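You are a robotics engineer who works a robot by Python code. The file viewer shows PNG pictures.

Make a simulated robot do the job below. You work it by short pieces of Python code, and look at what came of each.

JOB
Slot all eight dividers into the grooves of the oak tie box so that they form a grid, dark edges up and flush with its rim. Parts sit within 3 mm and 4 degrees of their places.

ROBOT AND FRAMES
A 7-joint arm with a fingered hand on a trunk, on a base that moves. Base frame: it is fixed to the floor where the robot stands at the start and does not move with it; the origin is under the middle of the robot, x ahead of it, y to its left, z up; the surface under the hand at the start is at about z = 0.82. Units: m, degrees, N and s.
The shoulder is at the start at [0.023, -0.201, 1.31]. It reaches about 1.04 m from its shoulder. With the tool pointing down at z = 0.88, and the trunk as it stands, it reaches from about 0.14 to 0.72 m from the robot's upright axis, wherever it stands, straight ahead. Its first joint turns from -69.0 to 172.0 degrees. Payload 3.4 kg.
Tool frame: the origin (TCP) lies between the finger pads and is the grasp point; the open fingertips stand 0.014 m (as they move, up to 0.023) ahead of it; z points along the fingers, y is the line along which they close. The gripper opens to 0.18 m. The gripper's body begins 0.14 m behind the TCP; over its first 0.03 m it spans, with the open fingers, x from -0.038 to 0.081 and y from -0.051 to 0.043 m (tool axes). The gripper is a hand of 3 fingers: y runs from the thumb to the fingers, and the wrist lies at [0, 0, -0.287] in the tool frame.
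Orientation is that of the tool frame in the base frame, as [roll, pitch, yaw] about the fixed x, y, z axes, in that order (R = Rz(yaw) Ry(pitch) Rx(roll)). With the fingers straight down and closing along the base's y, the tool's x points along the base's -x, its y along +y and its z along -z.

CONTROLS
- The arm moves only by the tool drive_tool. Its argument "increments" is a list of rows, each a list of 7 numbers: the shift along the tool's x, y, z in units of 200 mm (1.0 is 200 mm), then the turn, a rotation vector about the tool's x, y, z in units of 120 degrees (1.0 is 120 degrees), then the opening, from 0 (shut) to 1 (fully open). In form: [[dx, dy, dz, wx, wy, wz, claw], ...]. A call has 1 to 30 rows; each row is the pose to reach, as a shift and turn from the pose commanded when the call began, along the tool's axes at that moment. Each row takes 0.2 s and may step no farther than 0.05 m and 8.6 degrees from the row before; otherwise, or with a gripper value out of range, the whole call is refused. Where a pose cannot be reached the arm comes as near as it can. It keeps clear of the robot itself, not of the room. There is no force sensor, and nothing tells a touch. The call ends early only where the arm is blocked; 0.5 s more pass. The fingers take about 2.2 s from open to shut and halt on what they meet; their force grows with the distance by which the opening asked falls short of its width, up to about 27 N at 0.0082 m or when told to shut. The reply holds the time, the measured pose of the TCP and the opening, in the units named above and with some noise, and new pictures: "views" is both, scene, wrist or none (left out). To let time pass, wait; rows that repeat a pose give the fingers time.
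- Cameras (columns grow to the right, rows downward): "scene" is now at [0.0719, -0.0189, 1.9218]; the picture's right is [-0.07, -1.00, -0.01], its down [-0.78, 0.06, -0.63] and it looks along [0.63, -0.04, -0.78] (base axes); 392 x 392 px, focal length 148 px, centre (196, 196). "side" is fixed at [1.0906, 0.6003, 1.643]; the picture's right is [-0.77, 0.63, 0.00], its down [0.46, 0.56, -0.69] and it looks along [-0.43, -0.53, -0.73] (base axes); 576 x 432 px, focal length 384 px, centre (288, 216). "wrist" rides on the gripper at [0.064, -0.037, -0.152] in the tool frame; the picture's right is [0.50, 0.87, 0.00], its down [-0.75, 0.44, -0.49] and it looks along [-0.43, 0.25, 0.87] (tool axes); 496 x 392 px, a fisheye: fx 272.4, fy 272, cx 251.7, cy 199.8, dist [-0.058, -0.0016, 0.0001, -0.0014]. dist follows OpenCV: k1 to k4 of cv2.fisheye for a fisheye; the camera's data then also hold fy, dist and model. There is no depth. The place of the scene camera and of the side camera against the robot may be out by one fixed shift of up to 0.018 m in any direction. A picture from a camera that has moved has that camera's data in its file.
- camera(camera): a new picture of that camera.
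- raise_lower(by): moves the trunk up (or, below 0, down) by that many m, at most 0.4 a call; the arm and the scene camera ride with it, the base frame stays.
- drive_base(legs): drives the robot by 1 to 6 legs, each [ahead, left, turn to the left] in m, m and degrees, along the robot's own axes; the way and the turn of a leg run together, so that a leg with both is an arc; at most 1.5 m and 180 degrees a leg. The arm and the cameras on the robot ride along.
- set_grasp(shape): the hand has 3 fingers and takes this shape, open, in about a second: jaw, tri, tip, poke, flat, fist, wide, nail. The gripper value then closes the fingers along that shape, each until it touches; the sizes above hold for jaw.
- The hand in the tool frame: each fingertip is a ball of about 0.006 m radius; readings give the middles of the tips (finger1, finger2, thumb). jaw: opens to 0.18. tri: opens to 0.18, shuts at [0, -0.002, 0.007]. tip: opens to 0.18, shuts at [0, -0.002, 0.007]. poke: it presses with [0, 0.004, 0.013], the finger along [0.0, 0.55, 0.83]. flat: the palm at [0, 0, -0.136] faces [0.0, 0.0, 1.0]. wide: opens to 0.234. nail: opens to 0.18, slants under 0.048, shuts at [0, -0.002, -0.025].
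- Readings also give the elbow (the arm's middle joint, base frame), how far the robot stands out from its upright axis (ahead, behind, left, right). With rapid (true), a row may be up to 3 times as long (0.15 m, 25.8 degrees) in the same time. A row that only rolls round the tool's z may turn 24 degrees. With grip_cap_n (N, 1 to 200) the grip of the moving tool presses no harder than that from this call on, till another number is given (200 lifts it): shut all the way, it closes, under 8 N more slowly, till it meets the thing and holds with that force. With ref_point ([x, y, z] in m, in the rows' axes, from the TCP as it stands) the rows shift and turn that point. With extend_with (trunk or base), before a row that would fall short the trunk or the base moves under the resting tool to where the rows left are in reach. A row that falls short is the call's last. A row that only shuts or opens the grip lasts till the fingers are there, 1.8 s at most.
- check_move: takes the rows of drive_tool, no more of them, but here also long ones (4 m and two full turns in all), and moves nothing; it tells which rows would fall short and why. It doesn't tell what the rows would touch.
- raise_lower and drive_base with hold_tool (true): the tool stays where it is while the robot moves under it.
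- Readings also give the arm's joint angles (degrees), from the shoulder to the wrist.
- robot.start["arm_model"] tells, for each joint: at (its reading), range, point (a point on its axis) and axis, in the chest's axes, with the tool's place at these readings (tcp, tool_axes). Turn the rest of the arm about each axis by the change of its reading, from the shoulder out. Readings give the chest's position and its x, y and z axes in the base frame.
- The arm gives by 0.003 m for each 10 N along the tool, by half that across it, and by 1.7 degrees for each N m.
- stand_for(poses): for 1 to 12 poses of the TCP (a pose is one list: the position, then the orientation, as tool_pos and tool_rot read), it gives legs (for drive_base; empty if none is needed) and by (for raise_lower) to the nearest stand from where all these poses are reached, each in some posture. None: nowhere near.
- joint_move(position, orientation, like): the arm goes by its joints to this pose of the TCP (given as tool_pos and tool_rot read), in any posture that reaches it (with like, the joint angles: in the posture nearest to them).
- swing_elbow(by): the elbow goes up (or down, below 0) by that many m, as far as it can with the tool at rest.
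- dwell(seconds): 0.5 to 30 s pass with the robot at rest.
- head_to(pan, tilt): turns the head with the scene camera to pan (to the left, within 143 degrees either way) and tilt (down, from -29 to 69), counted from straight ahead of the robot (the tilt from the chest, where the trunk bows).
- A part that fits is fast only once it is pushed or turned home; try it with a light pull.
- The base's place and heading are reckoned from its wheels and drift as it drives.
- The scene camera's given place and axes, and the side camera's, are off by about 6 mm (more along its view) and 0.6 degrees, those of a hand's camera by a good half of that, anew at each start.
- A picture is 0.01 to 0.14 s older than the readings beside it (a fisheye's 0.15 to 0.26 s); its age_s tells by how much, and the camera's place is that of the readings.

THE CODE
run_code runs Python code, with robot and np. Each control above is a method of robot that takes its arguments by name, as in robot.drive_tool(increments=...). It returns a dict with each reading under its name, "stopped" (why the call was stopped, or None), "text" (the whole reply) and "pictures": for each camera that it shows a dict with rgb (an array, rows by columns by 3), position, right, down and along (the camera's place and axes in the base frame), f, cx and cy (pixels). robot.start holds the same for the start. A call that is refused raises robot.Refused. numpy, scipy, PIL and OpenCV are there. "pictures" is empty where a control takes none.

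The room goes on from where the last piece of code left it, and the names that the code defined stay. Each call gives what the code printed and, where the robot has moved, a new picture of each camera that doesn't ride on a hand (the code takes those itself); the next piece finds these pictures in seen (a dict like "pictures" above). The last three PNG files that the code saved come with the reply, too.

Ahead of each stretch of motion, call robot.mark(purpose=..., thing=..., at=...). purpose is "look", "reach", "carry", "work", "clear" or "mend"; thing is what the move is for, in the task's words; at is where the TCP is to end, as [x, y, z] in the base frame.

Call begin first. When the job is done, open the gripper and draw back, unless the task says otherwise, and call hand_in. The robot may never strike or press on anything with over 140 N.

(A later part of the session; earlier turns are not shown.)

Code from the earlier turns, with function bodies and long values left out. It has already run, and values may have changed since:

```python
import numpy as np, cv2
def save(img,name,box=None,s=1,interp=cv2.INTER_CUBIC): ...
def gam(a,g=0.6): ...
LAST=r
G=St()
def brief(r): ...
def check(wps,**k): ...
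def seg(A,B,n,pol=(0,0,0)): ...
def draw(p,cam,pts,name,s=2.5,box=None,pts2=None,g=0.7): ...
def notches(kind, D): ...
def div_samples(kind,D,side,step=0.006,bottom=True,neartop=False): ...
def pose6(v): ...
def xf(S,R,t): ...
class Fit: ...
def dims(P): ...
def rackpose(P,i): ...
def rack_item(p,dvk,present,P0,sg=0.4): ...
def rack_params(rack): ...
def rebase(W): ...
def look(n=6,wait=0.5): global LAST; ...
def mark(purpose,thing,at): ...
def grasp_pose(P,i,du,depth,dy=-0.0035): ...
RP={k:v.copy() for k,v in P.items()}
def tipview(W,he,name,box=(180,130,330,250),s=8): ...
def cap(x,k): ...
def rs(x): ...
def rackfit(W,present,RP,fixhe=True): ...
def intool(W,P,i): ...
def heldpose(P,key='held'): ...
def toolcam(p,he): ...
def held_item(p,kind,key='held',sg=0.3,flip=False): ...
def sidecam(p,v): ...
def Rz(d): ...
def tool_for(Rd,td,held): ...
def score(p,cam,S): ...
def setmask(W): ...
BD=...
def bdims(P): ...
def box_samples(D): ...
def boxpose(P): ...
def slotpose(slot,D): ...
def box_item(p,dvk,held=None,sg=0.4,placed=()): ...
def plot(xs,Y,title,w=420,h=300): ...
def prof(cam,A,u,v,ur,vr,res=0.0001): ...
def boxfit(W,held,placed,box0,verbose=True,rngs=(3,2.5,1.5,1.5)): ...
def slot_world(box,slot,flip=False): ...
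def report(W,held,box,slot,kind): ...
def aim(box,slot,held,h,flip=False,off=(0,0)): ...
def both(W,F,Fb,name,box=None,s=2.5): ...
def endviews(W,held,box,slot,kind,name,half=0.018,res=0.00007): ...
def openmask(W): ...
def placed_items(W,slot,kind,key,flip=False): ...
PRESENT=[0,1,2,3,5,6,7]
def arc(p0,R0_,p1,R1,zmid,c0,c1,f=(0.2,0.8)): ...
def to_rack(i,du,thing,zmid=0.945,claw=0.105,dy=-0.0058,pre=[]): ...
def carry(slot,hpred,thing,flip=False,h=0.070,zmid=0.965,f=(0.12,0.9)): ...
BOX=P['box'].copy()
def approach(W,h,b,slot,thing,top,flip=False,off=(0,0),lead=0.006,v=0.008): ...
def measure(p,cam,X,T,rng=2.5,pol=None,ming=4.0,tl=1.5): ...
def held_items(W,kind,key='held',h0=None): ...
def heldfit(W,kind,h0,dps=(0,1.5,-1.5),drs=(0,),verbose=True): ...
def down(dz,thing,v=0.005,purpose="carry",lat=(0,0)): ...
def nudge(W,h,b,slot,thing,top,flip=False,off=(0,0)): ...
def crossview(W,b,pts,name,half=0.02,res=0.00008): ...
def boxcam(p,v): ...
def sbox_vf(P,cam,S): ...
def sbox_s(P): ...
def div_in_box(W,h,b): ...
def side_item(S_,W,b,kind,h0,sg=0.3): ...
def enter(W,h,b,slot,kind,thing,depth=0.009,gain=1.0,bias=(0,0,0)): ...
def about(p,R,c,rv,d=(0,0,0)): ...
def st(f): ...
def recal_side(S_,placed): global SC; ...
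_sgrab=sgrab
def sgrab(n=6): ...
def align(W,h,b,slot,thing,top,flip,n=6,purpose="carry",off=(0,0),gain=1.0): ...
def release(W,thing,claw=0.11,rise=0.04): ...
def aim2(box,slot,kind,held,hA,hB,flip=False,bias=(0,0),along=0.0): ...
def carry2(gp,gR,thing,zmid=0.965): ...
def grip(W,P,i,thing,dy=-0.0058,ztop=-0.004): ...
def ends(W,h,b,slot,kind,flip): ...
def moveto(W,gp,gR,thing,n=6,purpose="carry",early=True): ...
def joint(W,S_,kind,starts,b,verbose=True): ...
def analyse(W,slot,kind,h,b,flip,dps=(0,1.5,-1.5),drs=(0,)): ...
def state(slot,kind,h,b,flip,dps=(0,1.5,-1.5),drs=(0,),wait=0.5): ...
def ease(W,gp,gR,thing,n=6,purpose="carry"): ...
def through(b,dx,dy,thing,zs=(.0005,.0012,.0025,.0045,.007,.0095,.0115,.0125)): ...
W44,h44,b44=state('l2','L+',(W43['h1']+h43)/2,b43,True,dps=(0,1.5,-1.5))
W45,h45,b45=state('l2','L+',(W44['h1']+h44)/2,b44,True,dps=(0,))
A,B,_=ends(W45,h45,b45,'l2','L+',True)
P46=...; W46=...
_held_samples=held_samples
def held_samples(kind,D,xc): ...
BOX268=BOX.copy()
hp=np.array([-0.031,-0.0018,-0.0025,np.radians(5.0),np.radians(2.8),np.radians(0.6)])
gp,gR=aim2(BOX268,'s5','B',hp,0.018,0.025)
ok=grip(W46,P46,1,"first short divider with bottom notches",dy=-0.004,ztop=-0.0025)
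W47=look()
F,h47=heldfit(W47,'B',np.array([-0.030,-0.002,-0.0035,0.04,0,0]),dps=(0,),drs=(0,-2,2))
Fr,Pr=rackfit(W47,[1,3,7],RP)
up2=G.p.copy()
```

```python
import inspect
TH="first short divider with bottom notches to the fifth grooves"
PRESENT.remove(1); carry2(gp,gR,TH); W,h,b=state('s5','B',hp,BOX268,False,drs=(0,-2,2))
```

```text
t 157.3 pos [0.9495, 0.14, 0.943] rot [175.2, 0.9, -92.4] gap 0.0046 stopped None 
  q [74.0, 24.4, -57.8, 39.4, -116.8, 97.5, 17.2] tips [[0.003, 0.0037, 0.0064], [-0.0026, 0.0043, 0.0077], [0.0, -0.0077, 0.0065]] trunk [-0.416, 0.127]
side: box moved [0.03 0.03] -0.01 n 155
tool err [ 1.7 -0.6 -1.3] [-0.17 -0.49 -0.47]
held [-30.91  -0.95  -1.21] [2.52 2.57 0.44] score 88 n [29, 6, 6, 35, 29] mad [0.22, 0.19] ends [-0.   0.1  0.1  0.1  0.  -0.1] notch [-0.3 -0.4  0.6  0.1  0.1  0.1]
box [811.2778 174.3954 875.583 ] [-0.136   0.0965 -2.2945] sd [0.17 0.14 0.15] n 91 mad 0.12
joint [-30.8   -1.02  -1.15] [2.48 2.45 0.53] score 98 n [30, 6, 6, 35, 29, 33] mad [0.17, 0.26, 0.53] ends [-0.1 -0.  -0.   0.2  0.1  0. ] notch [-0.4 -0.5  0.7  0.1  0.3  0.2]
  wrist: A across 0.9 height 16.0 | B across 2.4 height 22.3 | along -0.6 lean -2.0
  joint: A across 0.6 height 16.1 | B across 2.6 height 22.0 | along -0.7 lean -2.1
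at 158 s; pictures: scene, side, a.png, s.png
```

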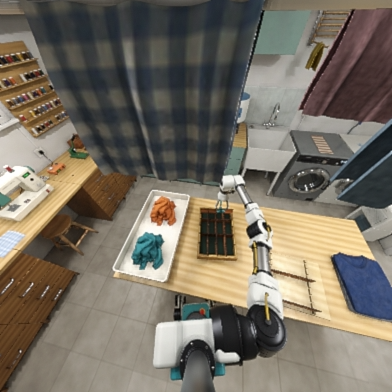

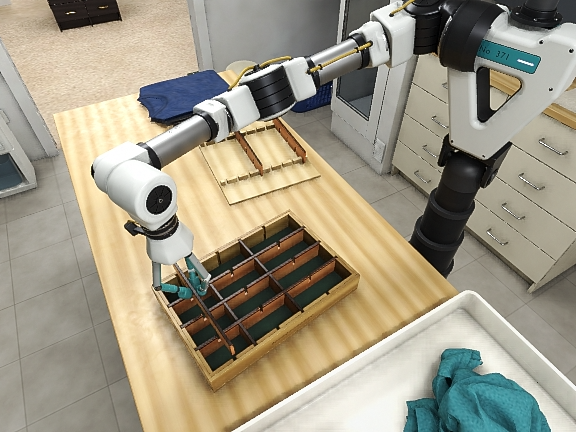

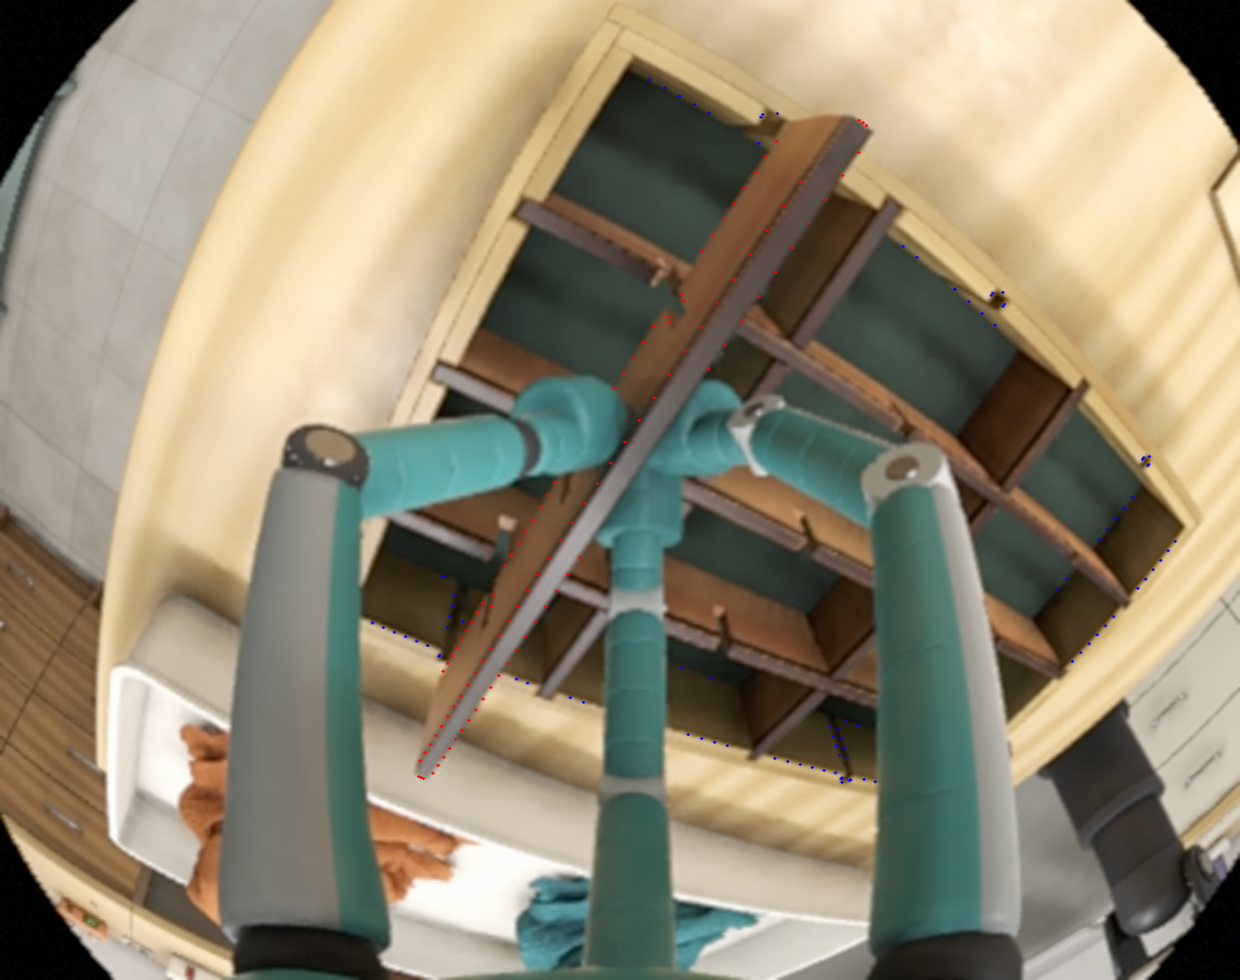

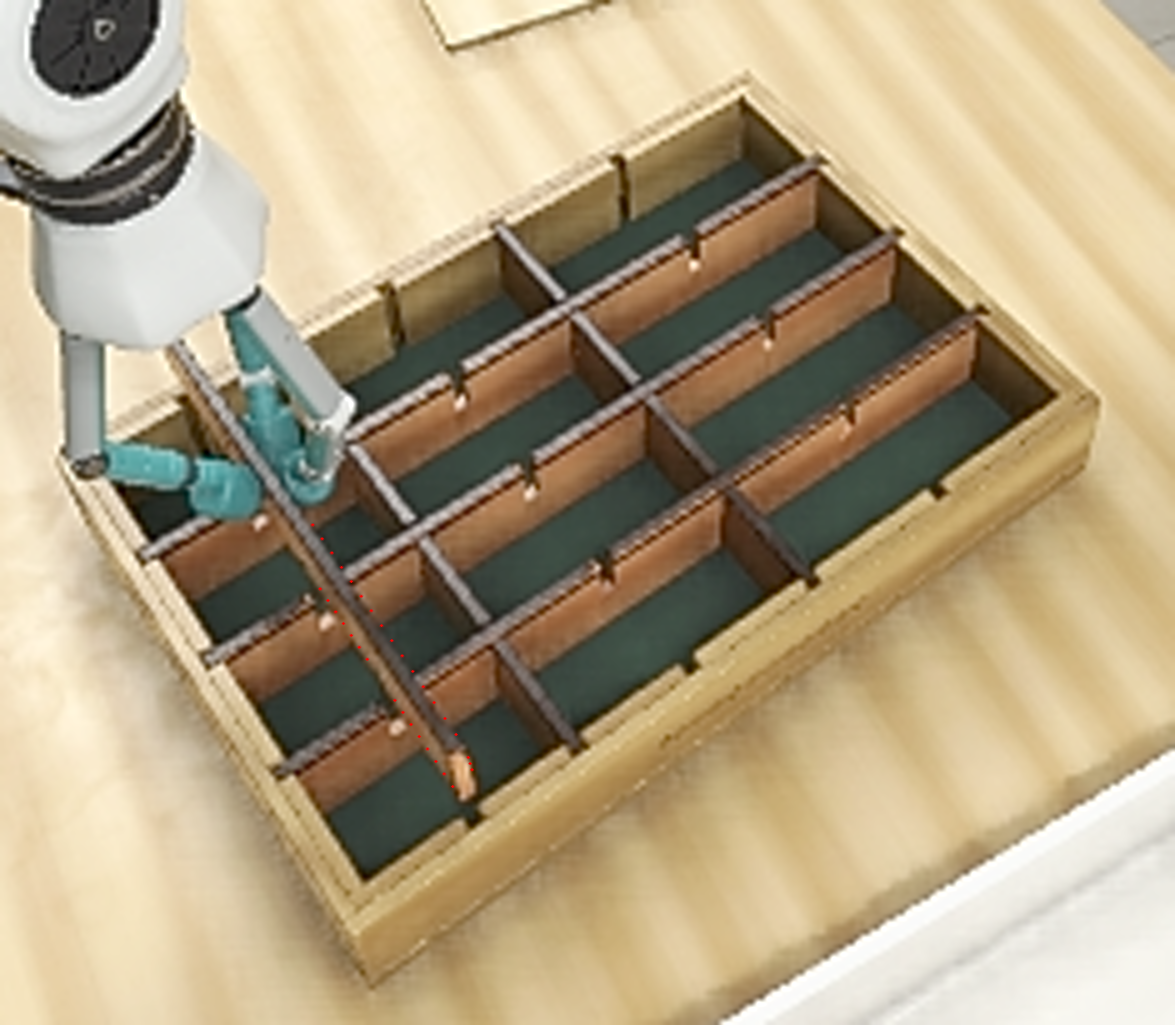

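```python
moveto(W,*aim2(b,'s5','B',h,0.003,0.009),TH,n=7); W,h,b=state('s5','B',h,b,False,dps=(0,)); endviews(W,h,b,'s5','B','c.png')
```

```text
delta [  0.2   0.6 -13.1] [-0.12 -2.05  0.5 ]
t 160.1 pos [0.9483, 0.1391, 0.929] rot [176.9, 1.1, -91.4] gap 0.0046 stopped None 
  q [72.0, 26.0, -58.0, 43.1, -116.7, 95.5, 17.9] tips [[0.003, 0.0037, 0.0064], [-0.0026, 0.0043, 0.0077], [0.0, -0.0077, 0.0065]] trunk [-0.416, 0.127]
side: box moved [ 0.01 -0.01] 0.0 n 153
tool err [-0.6 -1.4 -1.7] [-0.09 -0.09 -0.  ]
held [-30.98  -1.05  -1.34] [2.43 2.67 0.46] score 93 n [30, 6, 6, 36, 28] mad [0.2, 0.19] ends [-0.   0.1  0.1  0.1  0.  -0.1] notch [-0.3 -0.3  0.4 -0.1  0.1  0.1]
box [810.9468 174.6338 875.4415] [-0.2887  0.0835 -2.2793] sd [0.17 0.15 0.14] n 96 mad 0.14
joint [-30.99  -1.21  -1.53] [2.37 2.71 0.53] score 101 n [30, 6, 6, 36, 28, 34] mad [0.12, 0.21, 0.53] ends [-0.1  0.   0.   0.2  0.1  0. ] notch [-0.3 -0.3  0.4 -0.   0.3  0.4]
  wrist: A across 3.8 height 3.0 | B across 1.3 height 9.0 | along -1.1 lean -0.5
  joint: A across 3.5 height 3.0 | B across 1.4 height 9.3 | along -1.2 lean -0.5
at 161 s; pictures: scene, side, a.png, s.png, c.png
```

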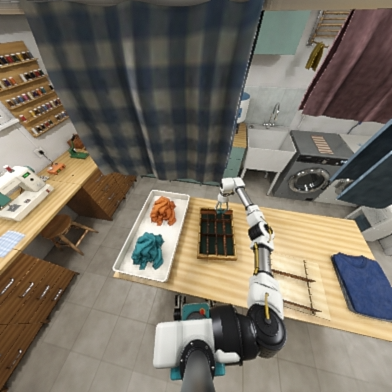

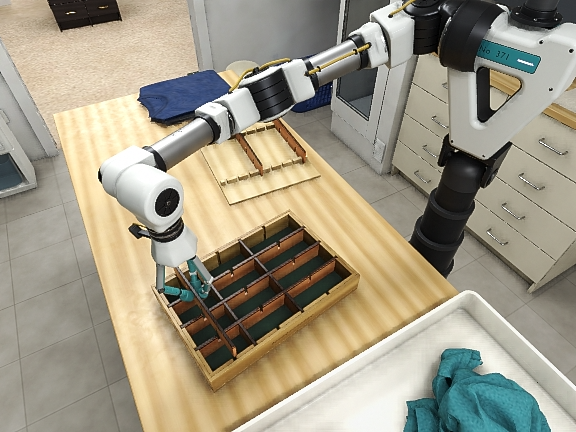

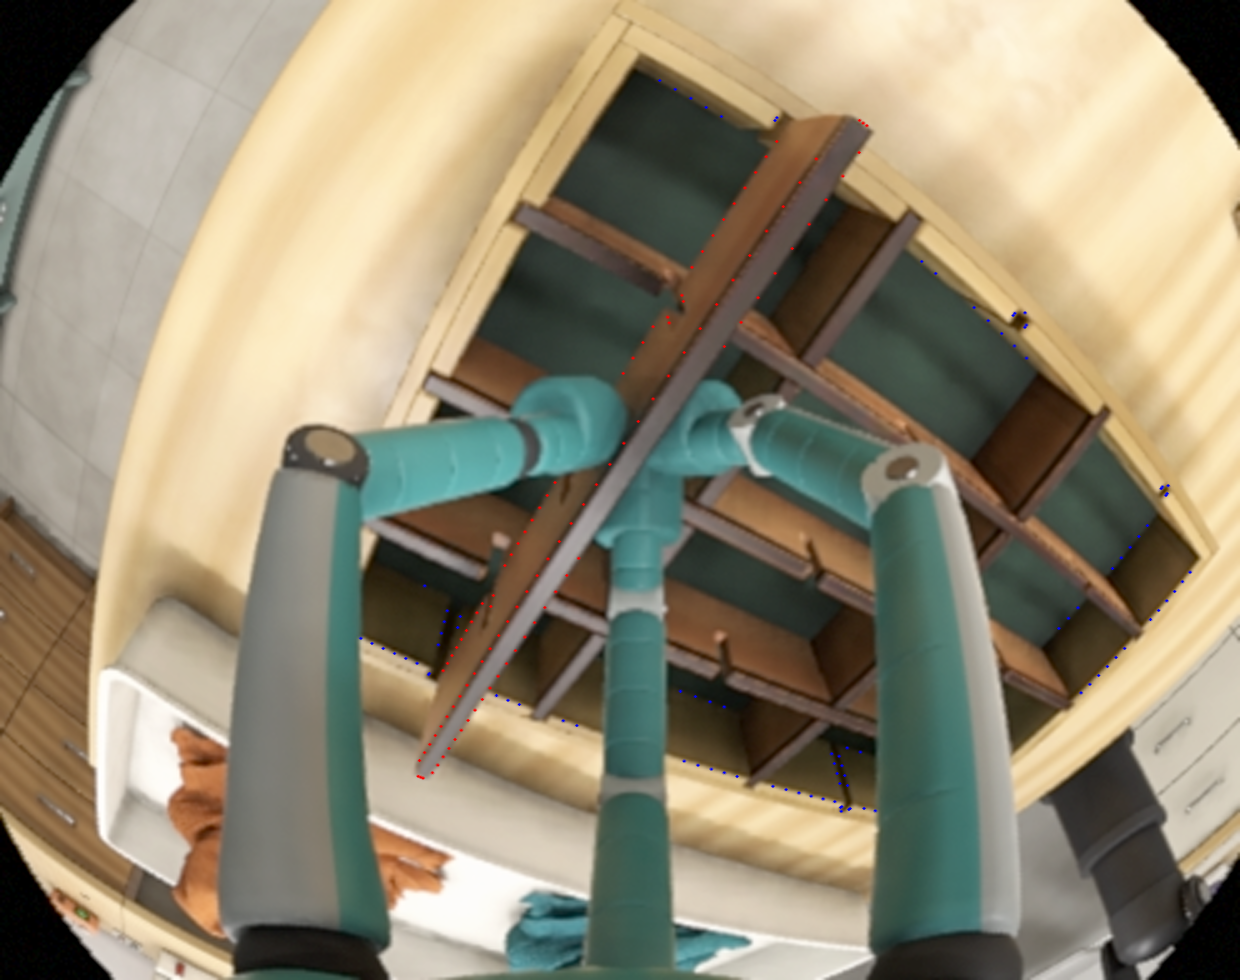

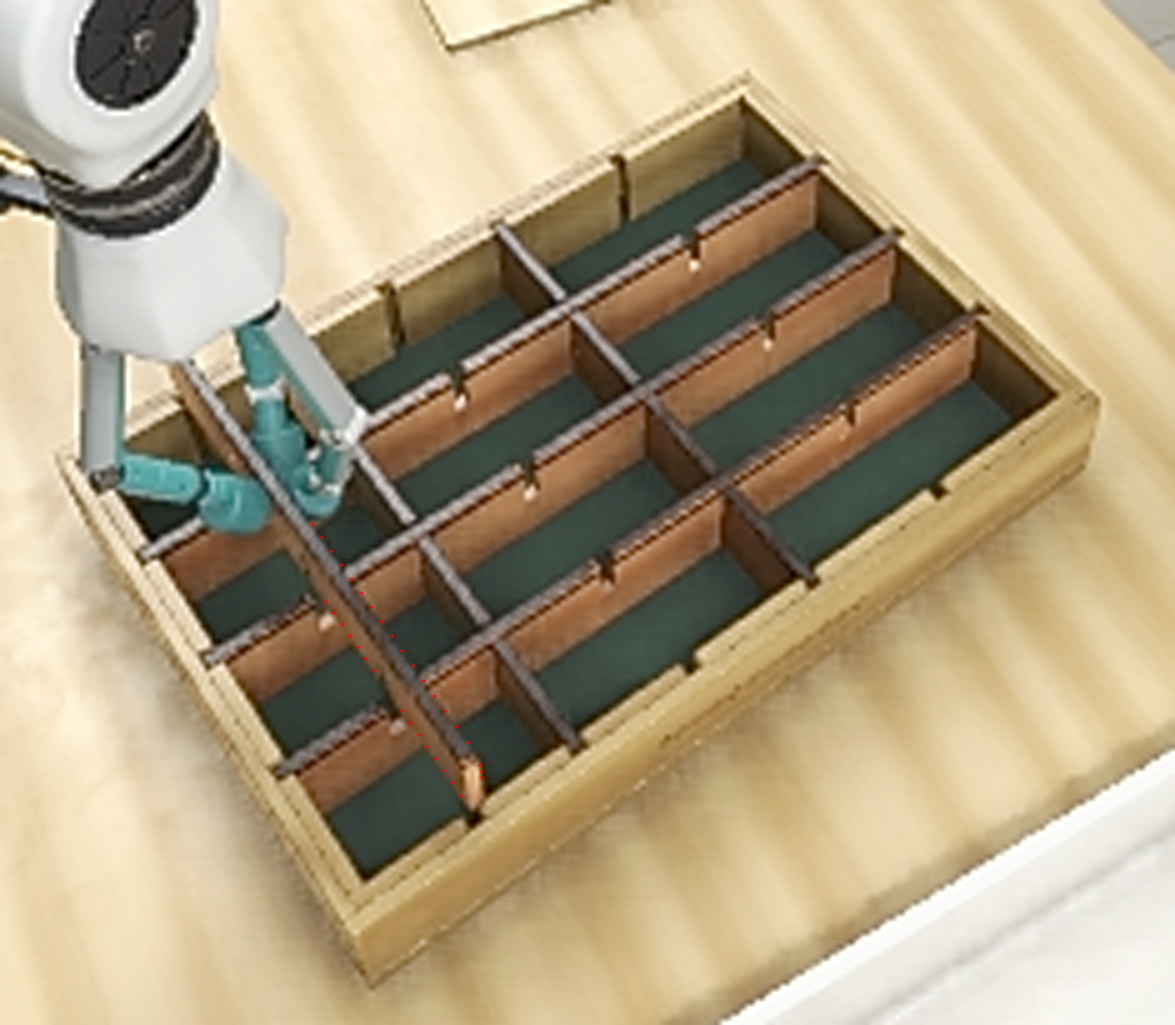

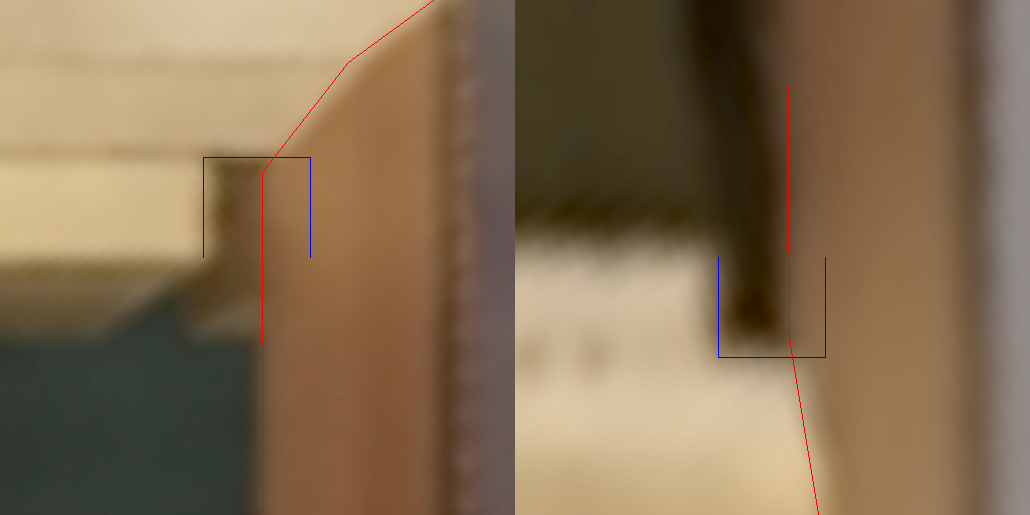

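```python
moveto(W,*aim2(b,'s5','B',h,0.0012,0.007,bias=(-0.0002,0.0003)),TH,n=4); W,h,b=state('s5','B',h,b,False,dps=(0,)); endviews(W,h,b,'s5','B','c.png')
```

```text
delta [ 1.7  1.  -2.1] [ 0.07 -0.54 -0.57]
t 161.9 pos [0.9492, 0.1398, 0.9277] rot [177.7, 1.3, -92.3] gap 0.0046 stopped None 
  q [71.7, 26.3, -57.9, 43.9, -116.8, 94.7, 19.2] tips [[0.003, 0.0037, 0.0064], [-0.0026, 0.0043, 0.0077], [0.0, -0.0077, 0.0065]] trunk [-0.416, 0.127]
side: box moved [-0.   -0.01] -0.0 n 155
tool err [-1.1  0.  -1.4] [-0.05 -0.18 -0.28]
held [-30.88  -0.99  -1.13] [2.43 2.62 0.46] score 93 n [29, 6, 6, 37, 29] mad [0.18, 0.19] ends [-0.   0.1  0.1  0.   0.  -0. ] notch [-0.4 -0.6  0.4  0.   0.1  0.1]
box [810.6392 175.6014 875.947 ] [-0.3036  0.1542 -2.1918] sd [0.16 0.14 0.14] n 94 mad 0.14
joint [-30.82  -1.1   -1.16] [2.39 2.56 0.54] score 97 n [29, 6, 6, 37, 29, 33] mad [0.13, 0.2, 0.69] ends [-0.1  0.   0.   0.1  0.1  0.1] notch [-0.5 -0.6  0.4 -0.   0.3  0.2]
  wrist: A across -0.7 height 1.1 | B across 1.1 height 6.2 | along 0.2 lean 0.2
  joint: A across -1.0 height 1.3 | B across 1.2 height 6.1 | along 0.2 lean 0.2
at 162 s; pictures: scene, side, a.png, s.png, c.png
```

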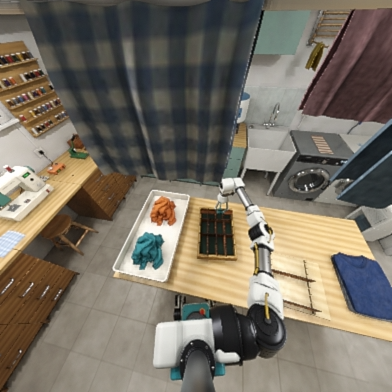

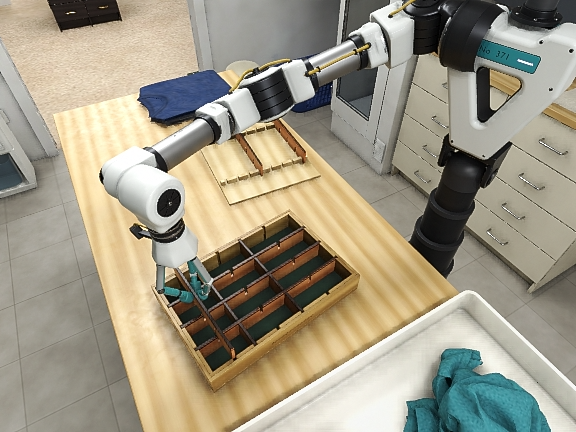

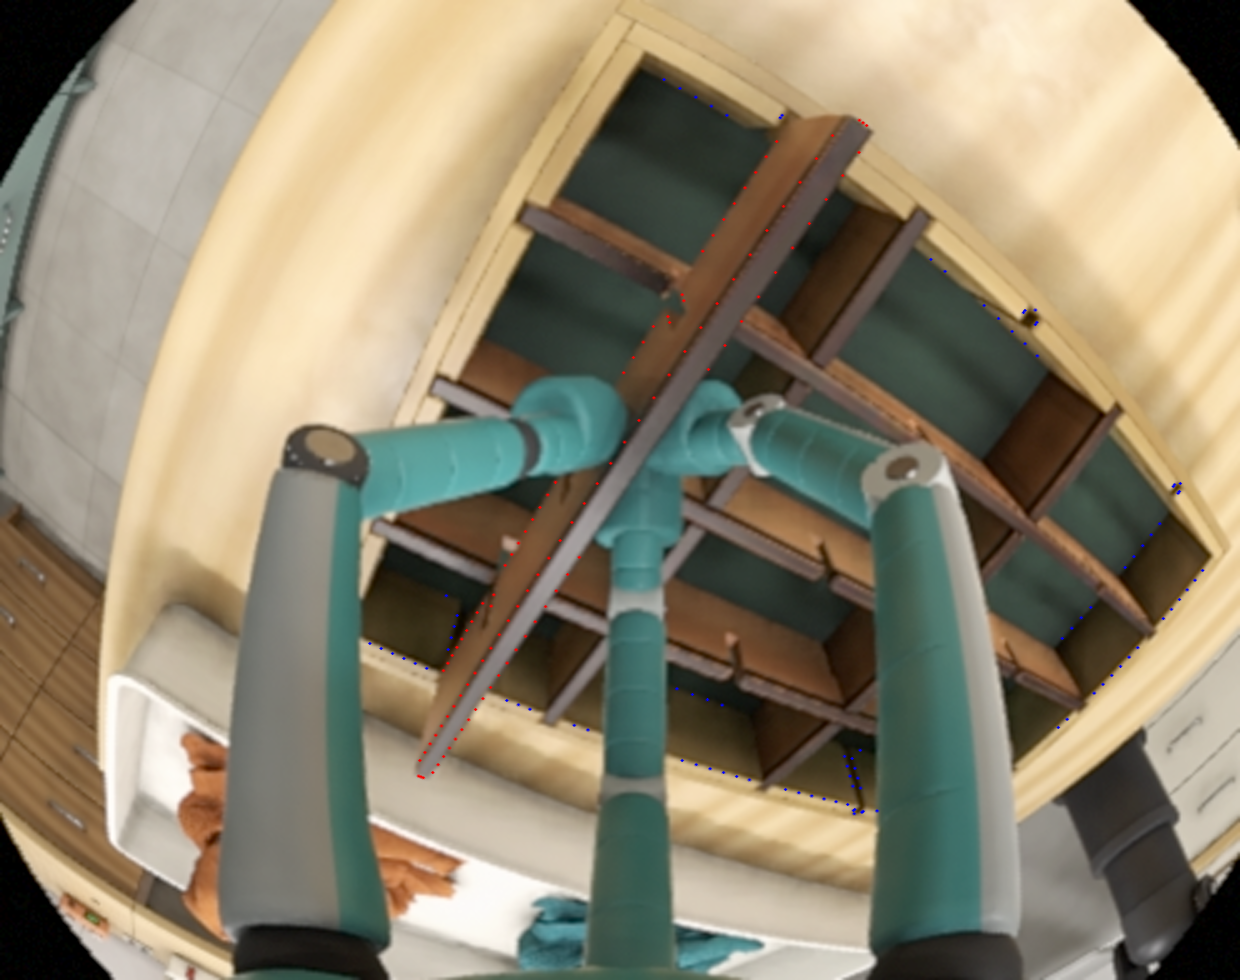

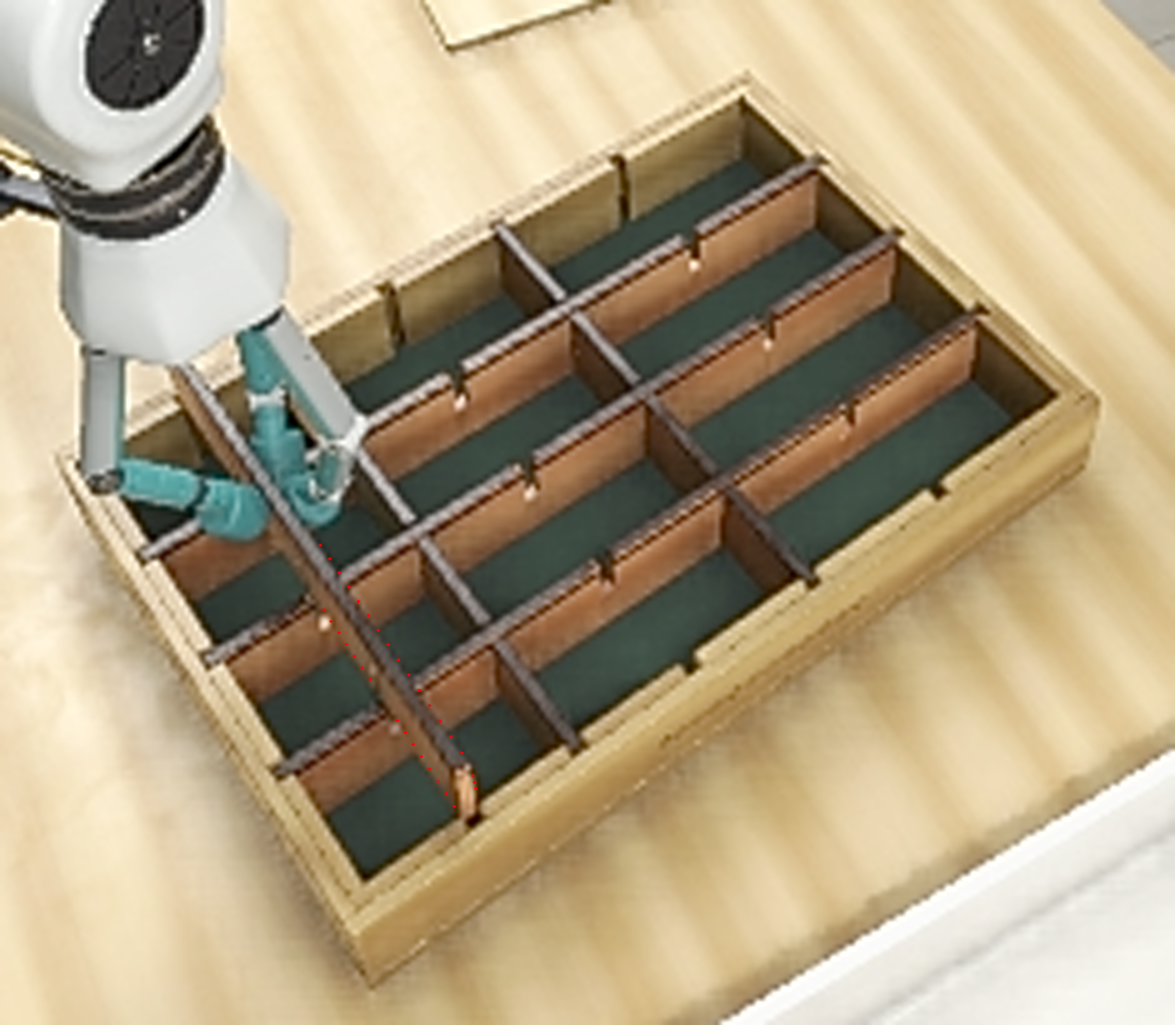

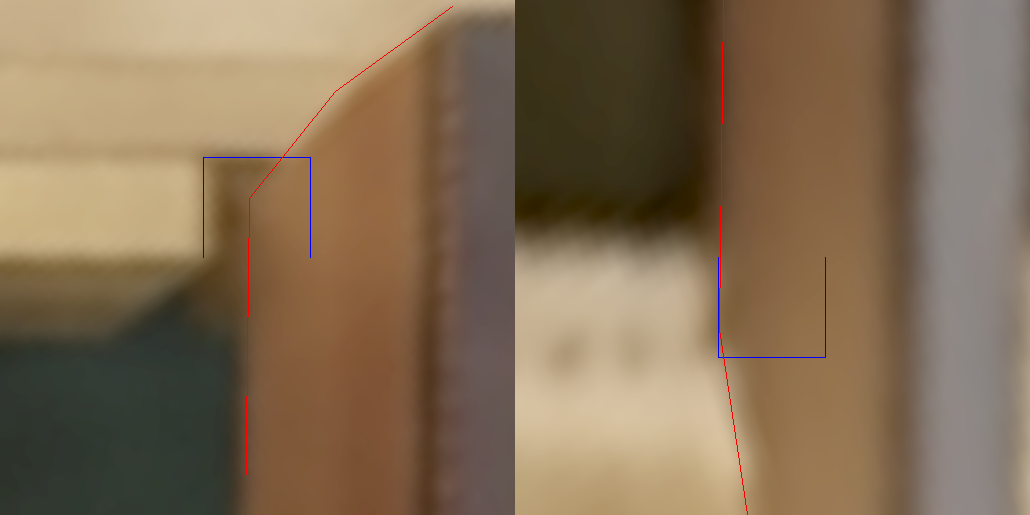

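```python
ease(W,*aim2(b,'s5','B',h,-0.0045,0.0025,bias=(-0.0003,0.0003)),TH,n=5); W,h,b=state('s5','B',h,b,False,dps=(0,)); endviews(W,h,b,'s5','B','c.png')
```

```text
delta [ 0.5  0.1 -4.5] [-0.46  0.2   0.36]
t 163.7 pos [0.9498, 0.1398, 0.9241] rot [177.3, 1.0, -91.8] gap 0.0046 stopped None 
  q [71.7, 25.8, -58.2, 43.0, -117.0, 94.6, 18.4] tips [[0.003, 0.0037, 0.0064], [-0.0026, 0.0043, 0.0077], [0.0, -0.0077, 0.0065]] trunk [-0.416, 0.127]
side: box moved [0. 0.] 0.0 n 151
tool err [ 0.2 -0.7 -1.5] [-0.04 -0.23 -0.17]
held [-31.02  -1.08  -1.4 ] [2.37 2.78 0.43] score 90 n [30, 6, 6, 36, 28] mad [0.16, 0.19] ends [-0.   0.1  0.1 -0.   0.  -0. ] notch [-0.9 -0.4  0.6 -0.   0.2  0.1]
box [811.5506 174.7581 875.9065] [-0.2226  0.1641 -2.283 ] sd [0.24 0.14 0.15] n 90 mad 0.12
joint [-31.    -1.18  -1.49] [2.33 2.76 0.49] score 109 n [30, 6, 6, 37, 28, 34] mad [0.11, 0.19, 0.34] ends [-0.1  0.  -0.   0.   0.1  0.1] notch [-0.9 -0.4  0.6 -0.   0.3  0.2]
  wrist: A across 0.1 height -4.9 | B across -0.8 height 3.4 | along 0.4 lean 0.0
  joint: A across -0.1 height -4.8 | B across -0.7 height 3.5 | along 0.3 lean 0.0
at 164 s; pictures: scene, side, a.png, s.png, c.png
```

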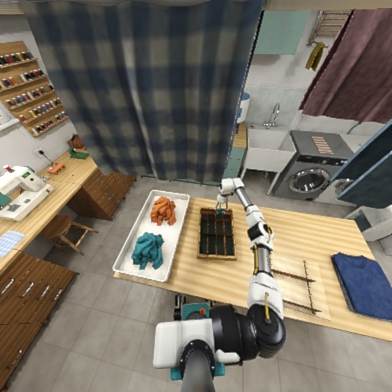

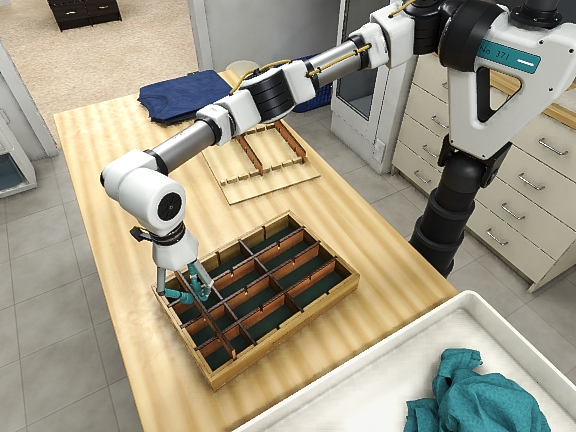

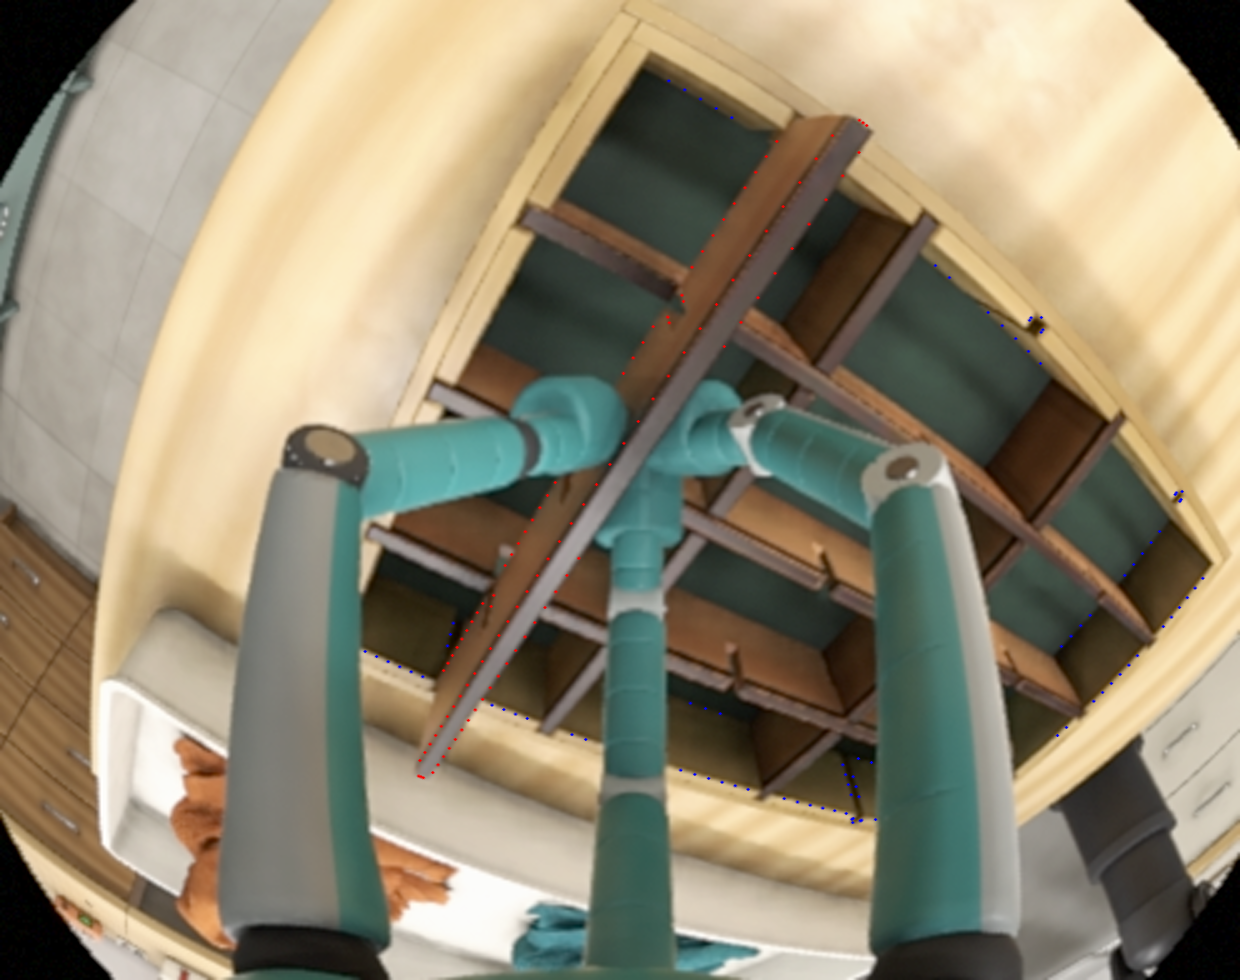

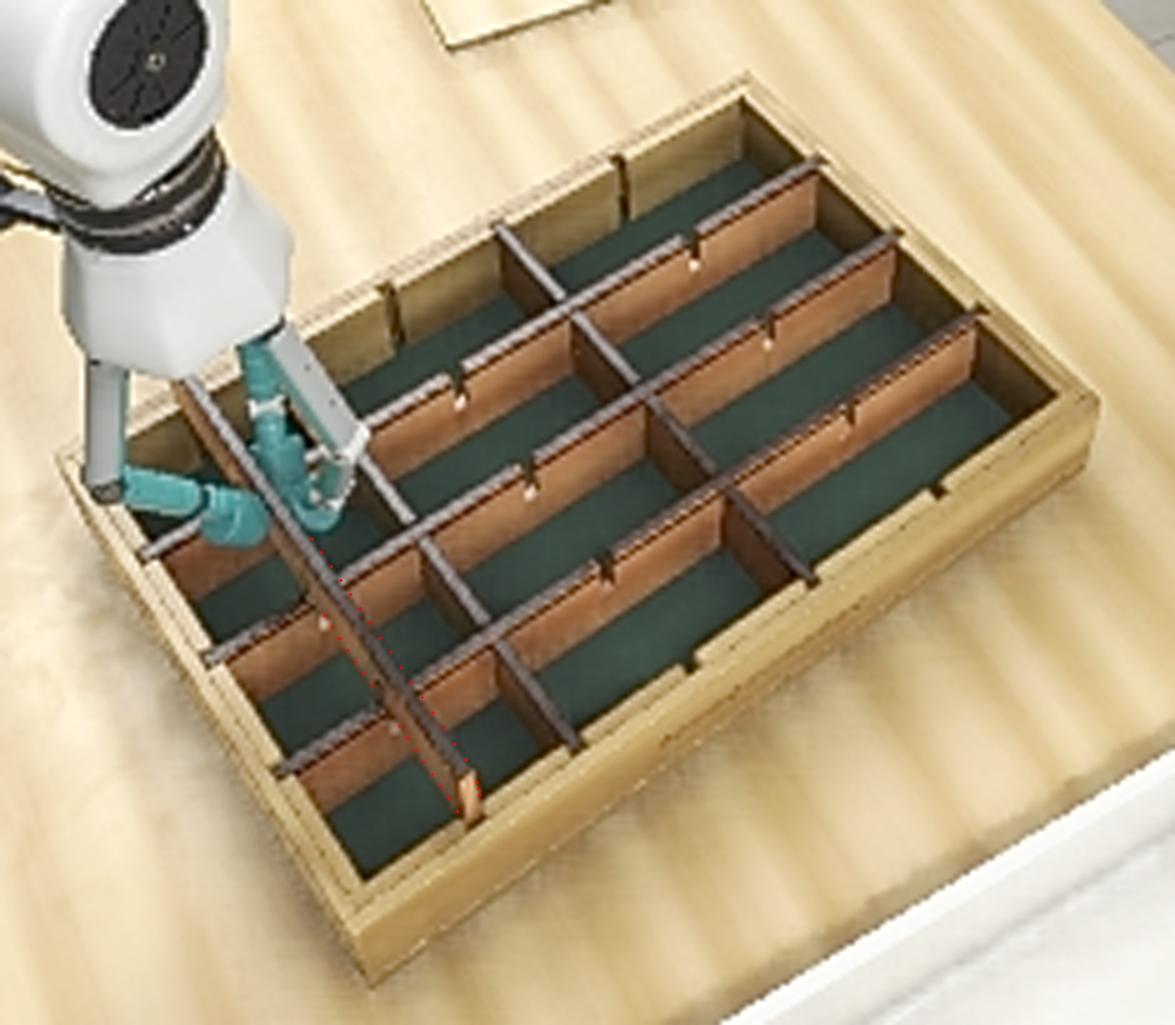

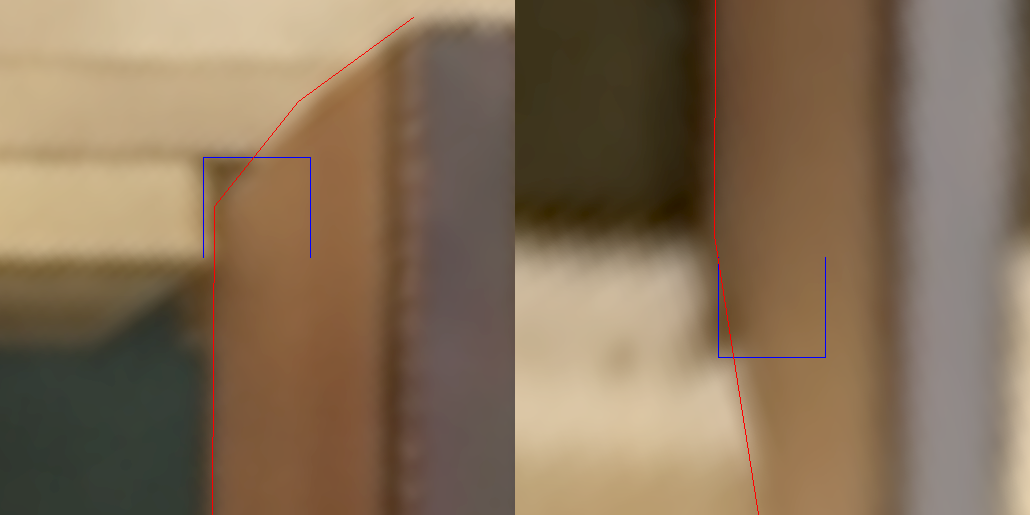

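```python
down(0.010,TH,v=0.003,lat=(-0.0006,0)); W,h,b=state('s5','B',h,b,False,dps=(0,)); g5=BD['g5']; crossview(W,b,[(g5,-0.0625),(g5,0),(g5,0.0625)],'c.png',half=0.016)
```

```text
t 165.4 pos [0.9491, 0.1409, 0.9144] rot [177.5, 0.8, -91.8] gap 0.0046 stopped None 
  q [71.0, 25.6, -58.4, 42.6, -117.2, 93.6, 18.3] tips [[0.003, 0.0037, 0.0064], [-0.0026, 0.0043, 0.0077], [0.0, -0.0077, 0.0065]] trunk [-0.416, 0.127]
side: box moved [0.01 0.  ] 0.01 n 154
tool err [-0.8 -0.1 -2.1] [ 0.01 -0.22 -0.19]
held [-31.55  -1.44  -1.92] [2.24 3.72 0.64] score 84 n [28, 6, 4, 37, 29] mad [0.24, 0.18] ends [ 0.1  0.1  0.   0.1 -0.  -0. ] notch [-0.7 -0.1  0.2  0.3]
box [810.474  175.2426 875.7377] [-0.1854  0.1762 -2.276 ] sd [0.28 0.13 0.16] n 91 mad 0.10
joint [-31.01  -1.69  -3.06] [2.19 1.98 1.  ] score 106 n [28, 5, 5, 36, 28, 32] mad [0.16, 0.15, 0.27] ends [-0.   0.1  0.  -0.2 -0. ] notch [-0.4  0.1  0.2  1.1  1.1]
  wrist: A across -0.1 height -16.9 | B across -0.1 height -4.3 | along 0.3 lean -0.1
  joint: A across -1.4 height -11.9 | B across 0.7 height -7.2 | along 1.2 lean -0.2
at 166 s; pictures: scene, side, a.png, s.png, c.png
```

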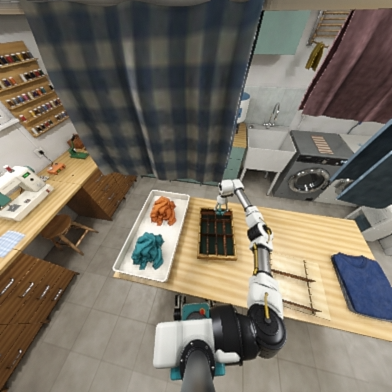

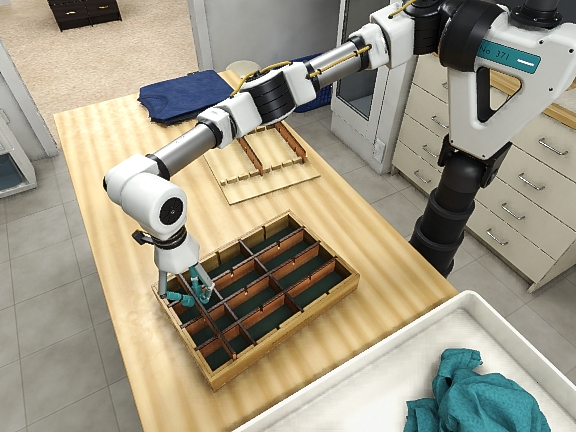

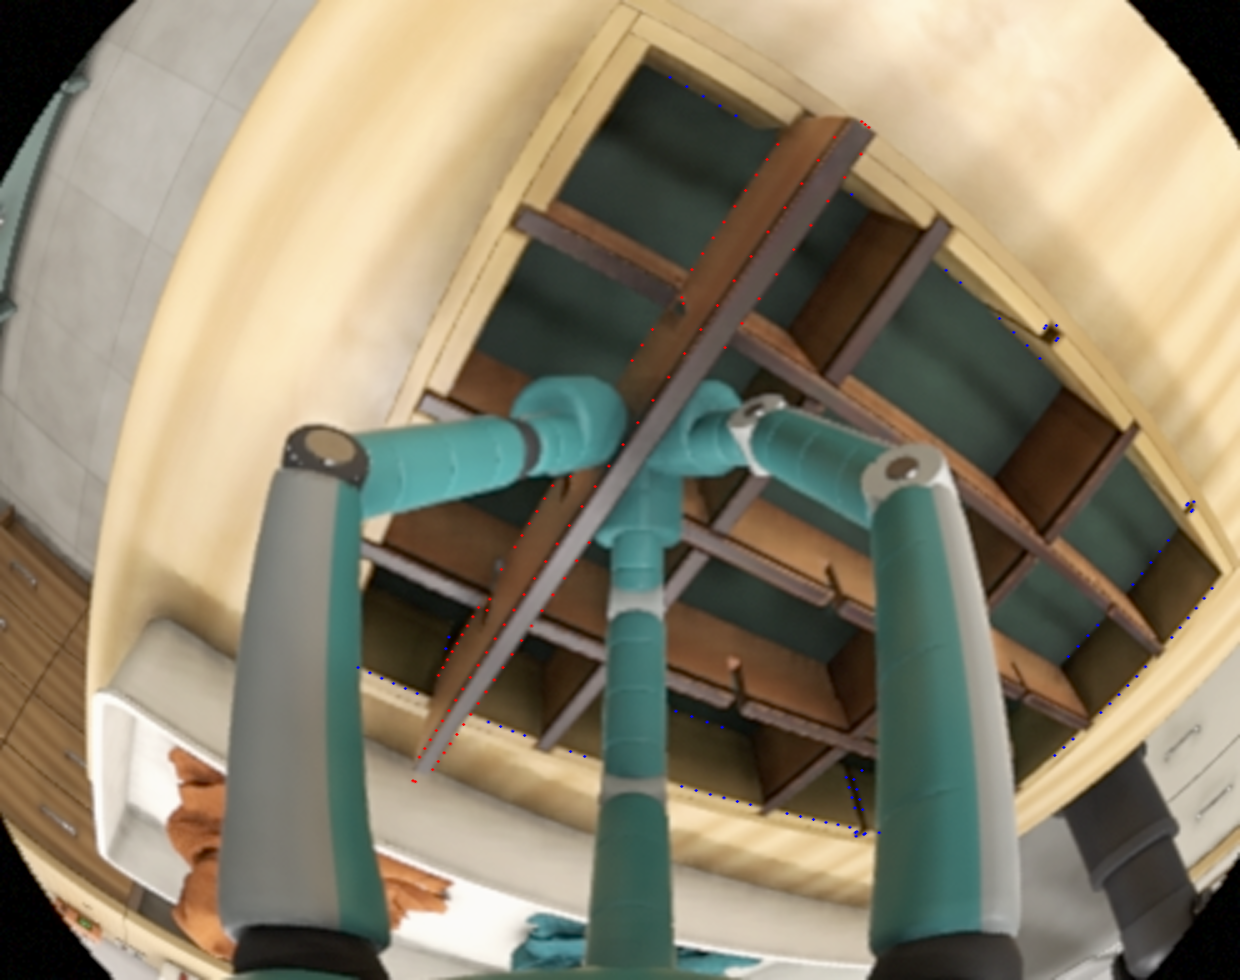

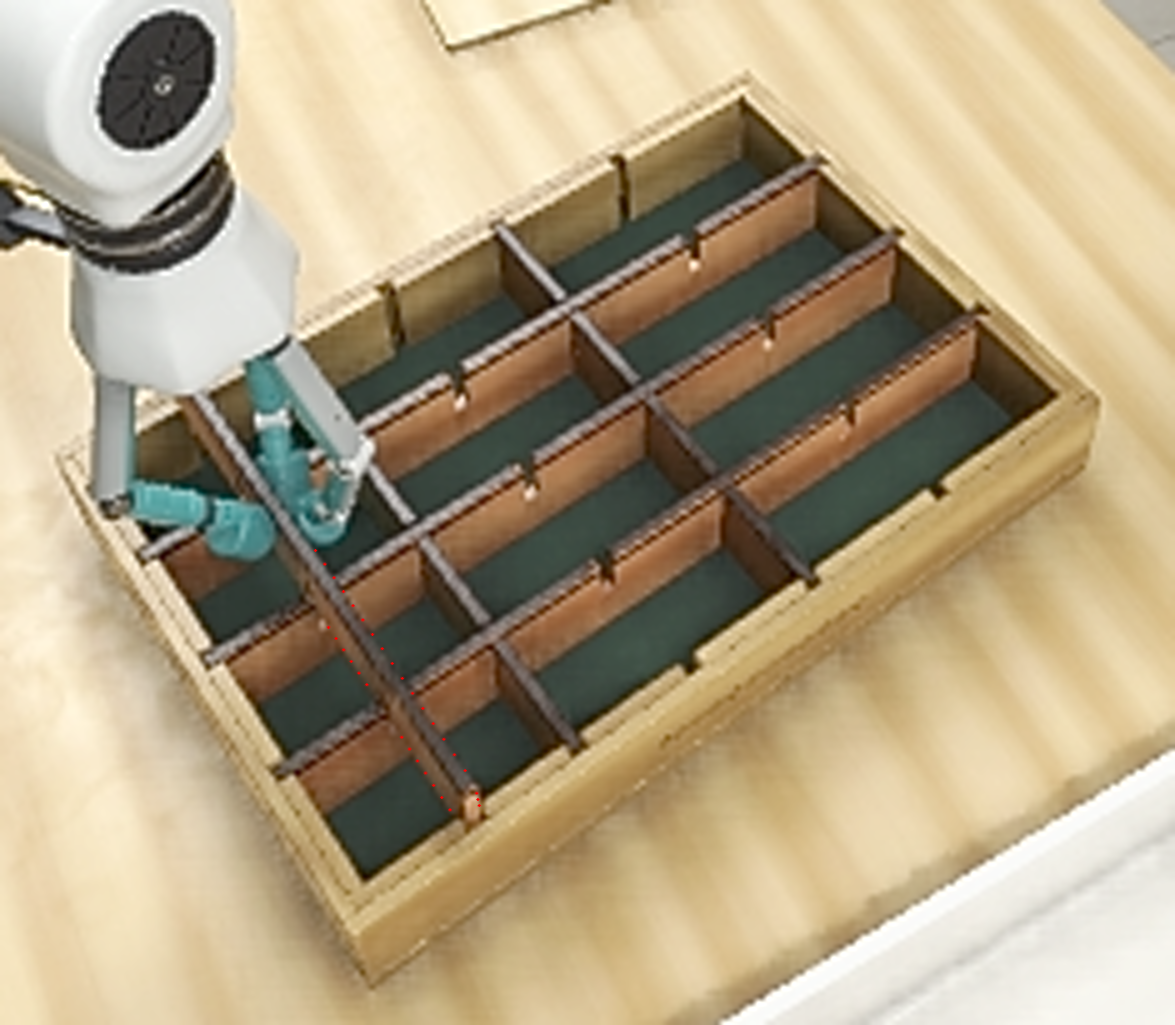

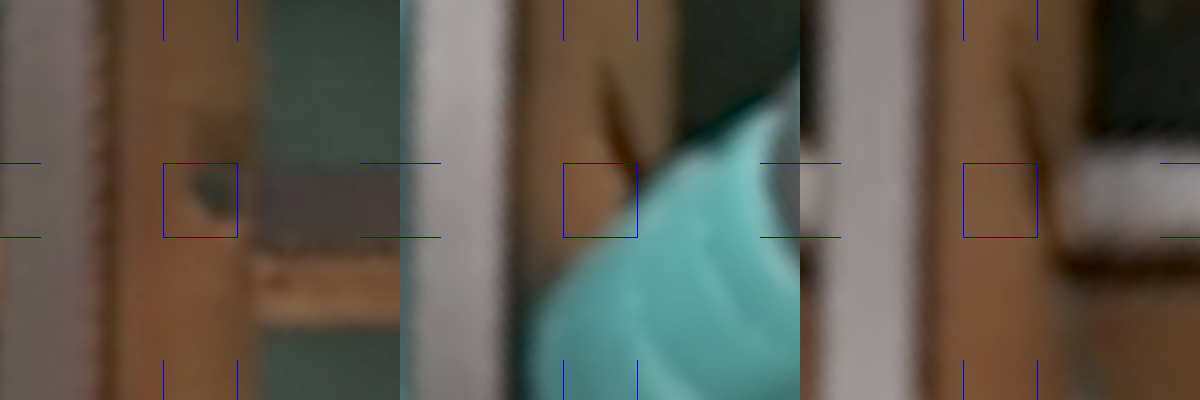

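```python
hprev=np.array([-0.03101,-0.00113,-0.00145,*np.radians([2.35,2.77,0.46])])
for dp in (-1,0,1,2,3):
    F1,h1=heldfit(W,'B',hprev,dps=(dp,)); A,B,ro=ends(W,h1,b,'s5','B',False); print('   ',dp,(A*1e3).round(1),(B*1e3).round(1))
endviews(W,W['h1'],b,'s5','B','c.png')
save(gam(W['f32'],0.7) if True else W['rgb'],'a.png',(270,30,370,140),9)
```

```text
held [-31.56  -1.44  -1.94] [2.23 3.74 0.64] score 83 n [28, 6, 4, 36, 29] mad [0.24, 0.18] ends [ 0.1  0.1  0.   0.1 -0.  -0. ] notch [-0.7 -0.1  0.2  0.3]
    -1 [130.8  -0.1 -16.9] [-130.3   -0.1   -4.3]
held [-31.55  -1.43  -1.91] [2.24 3.72 0.64] score 84 n [28, 6, 4, 37, 29] mad [0.24, 0.18] ends [ 0.1  0.1  0.   0.1 -0.  -0. ] notch [-0.7 -0.1  0.2  0.3]
    0 [130.8  -0.1 -16.9] [-130.3   -0.1   -4.3]
held [-31.54  -1.43  -1.88] [2.24 3.71 0.65] score 84 n [28, 6, 4, 37, 29] mad [0.24, 0.18] ends [ 0.1  0.1  0.   0.  -0.  -0. ] notch [-0.7 -0.1  0.2  0.3]
    1 [130.8  -0.1 -16.9] [-130.3   -0.    -4.4]
held [-31.52  -1.42  -1.85] [2.25 3.69 0.65] score 84 n [28, 6, 4, 37, 29] mad [0.24, 0.18] ends [ 0.1  0.1  0.   0.  -0.  -0. ] notch [-0.7 -0.2  0.2  0.3]
    2 [130.8  -0.1 -16.9] [-130.3   -0.    -4.5]
held [-31.51  -1.42  -1.81] [2.24 3.67 0.65] score 84 n [28, 6, 4, 37, 29] mad [0.23, 0.17] ends [ 0.1  0.1  0.   0.  -0.1 -0.1] notch [-0.7 -0.2  0.2  0.3]
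    3 [130.8  -0.1 -16.9] [-130.3   -0.    -4.5]
at 166 s; pictures: c.png, a.png
```

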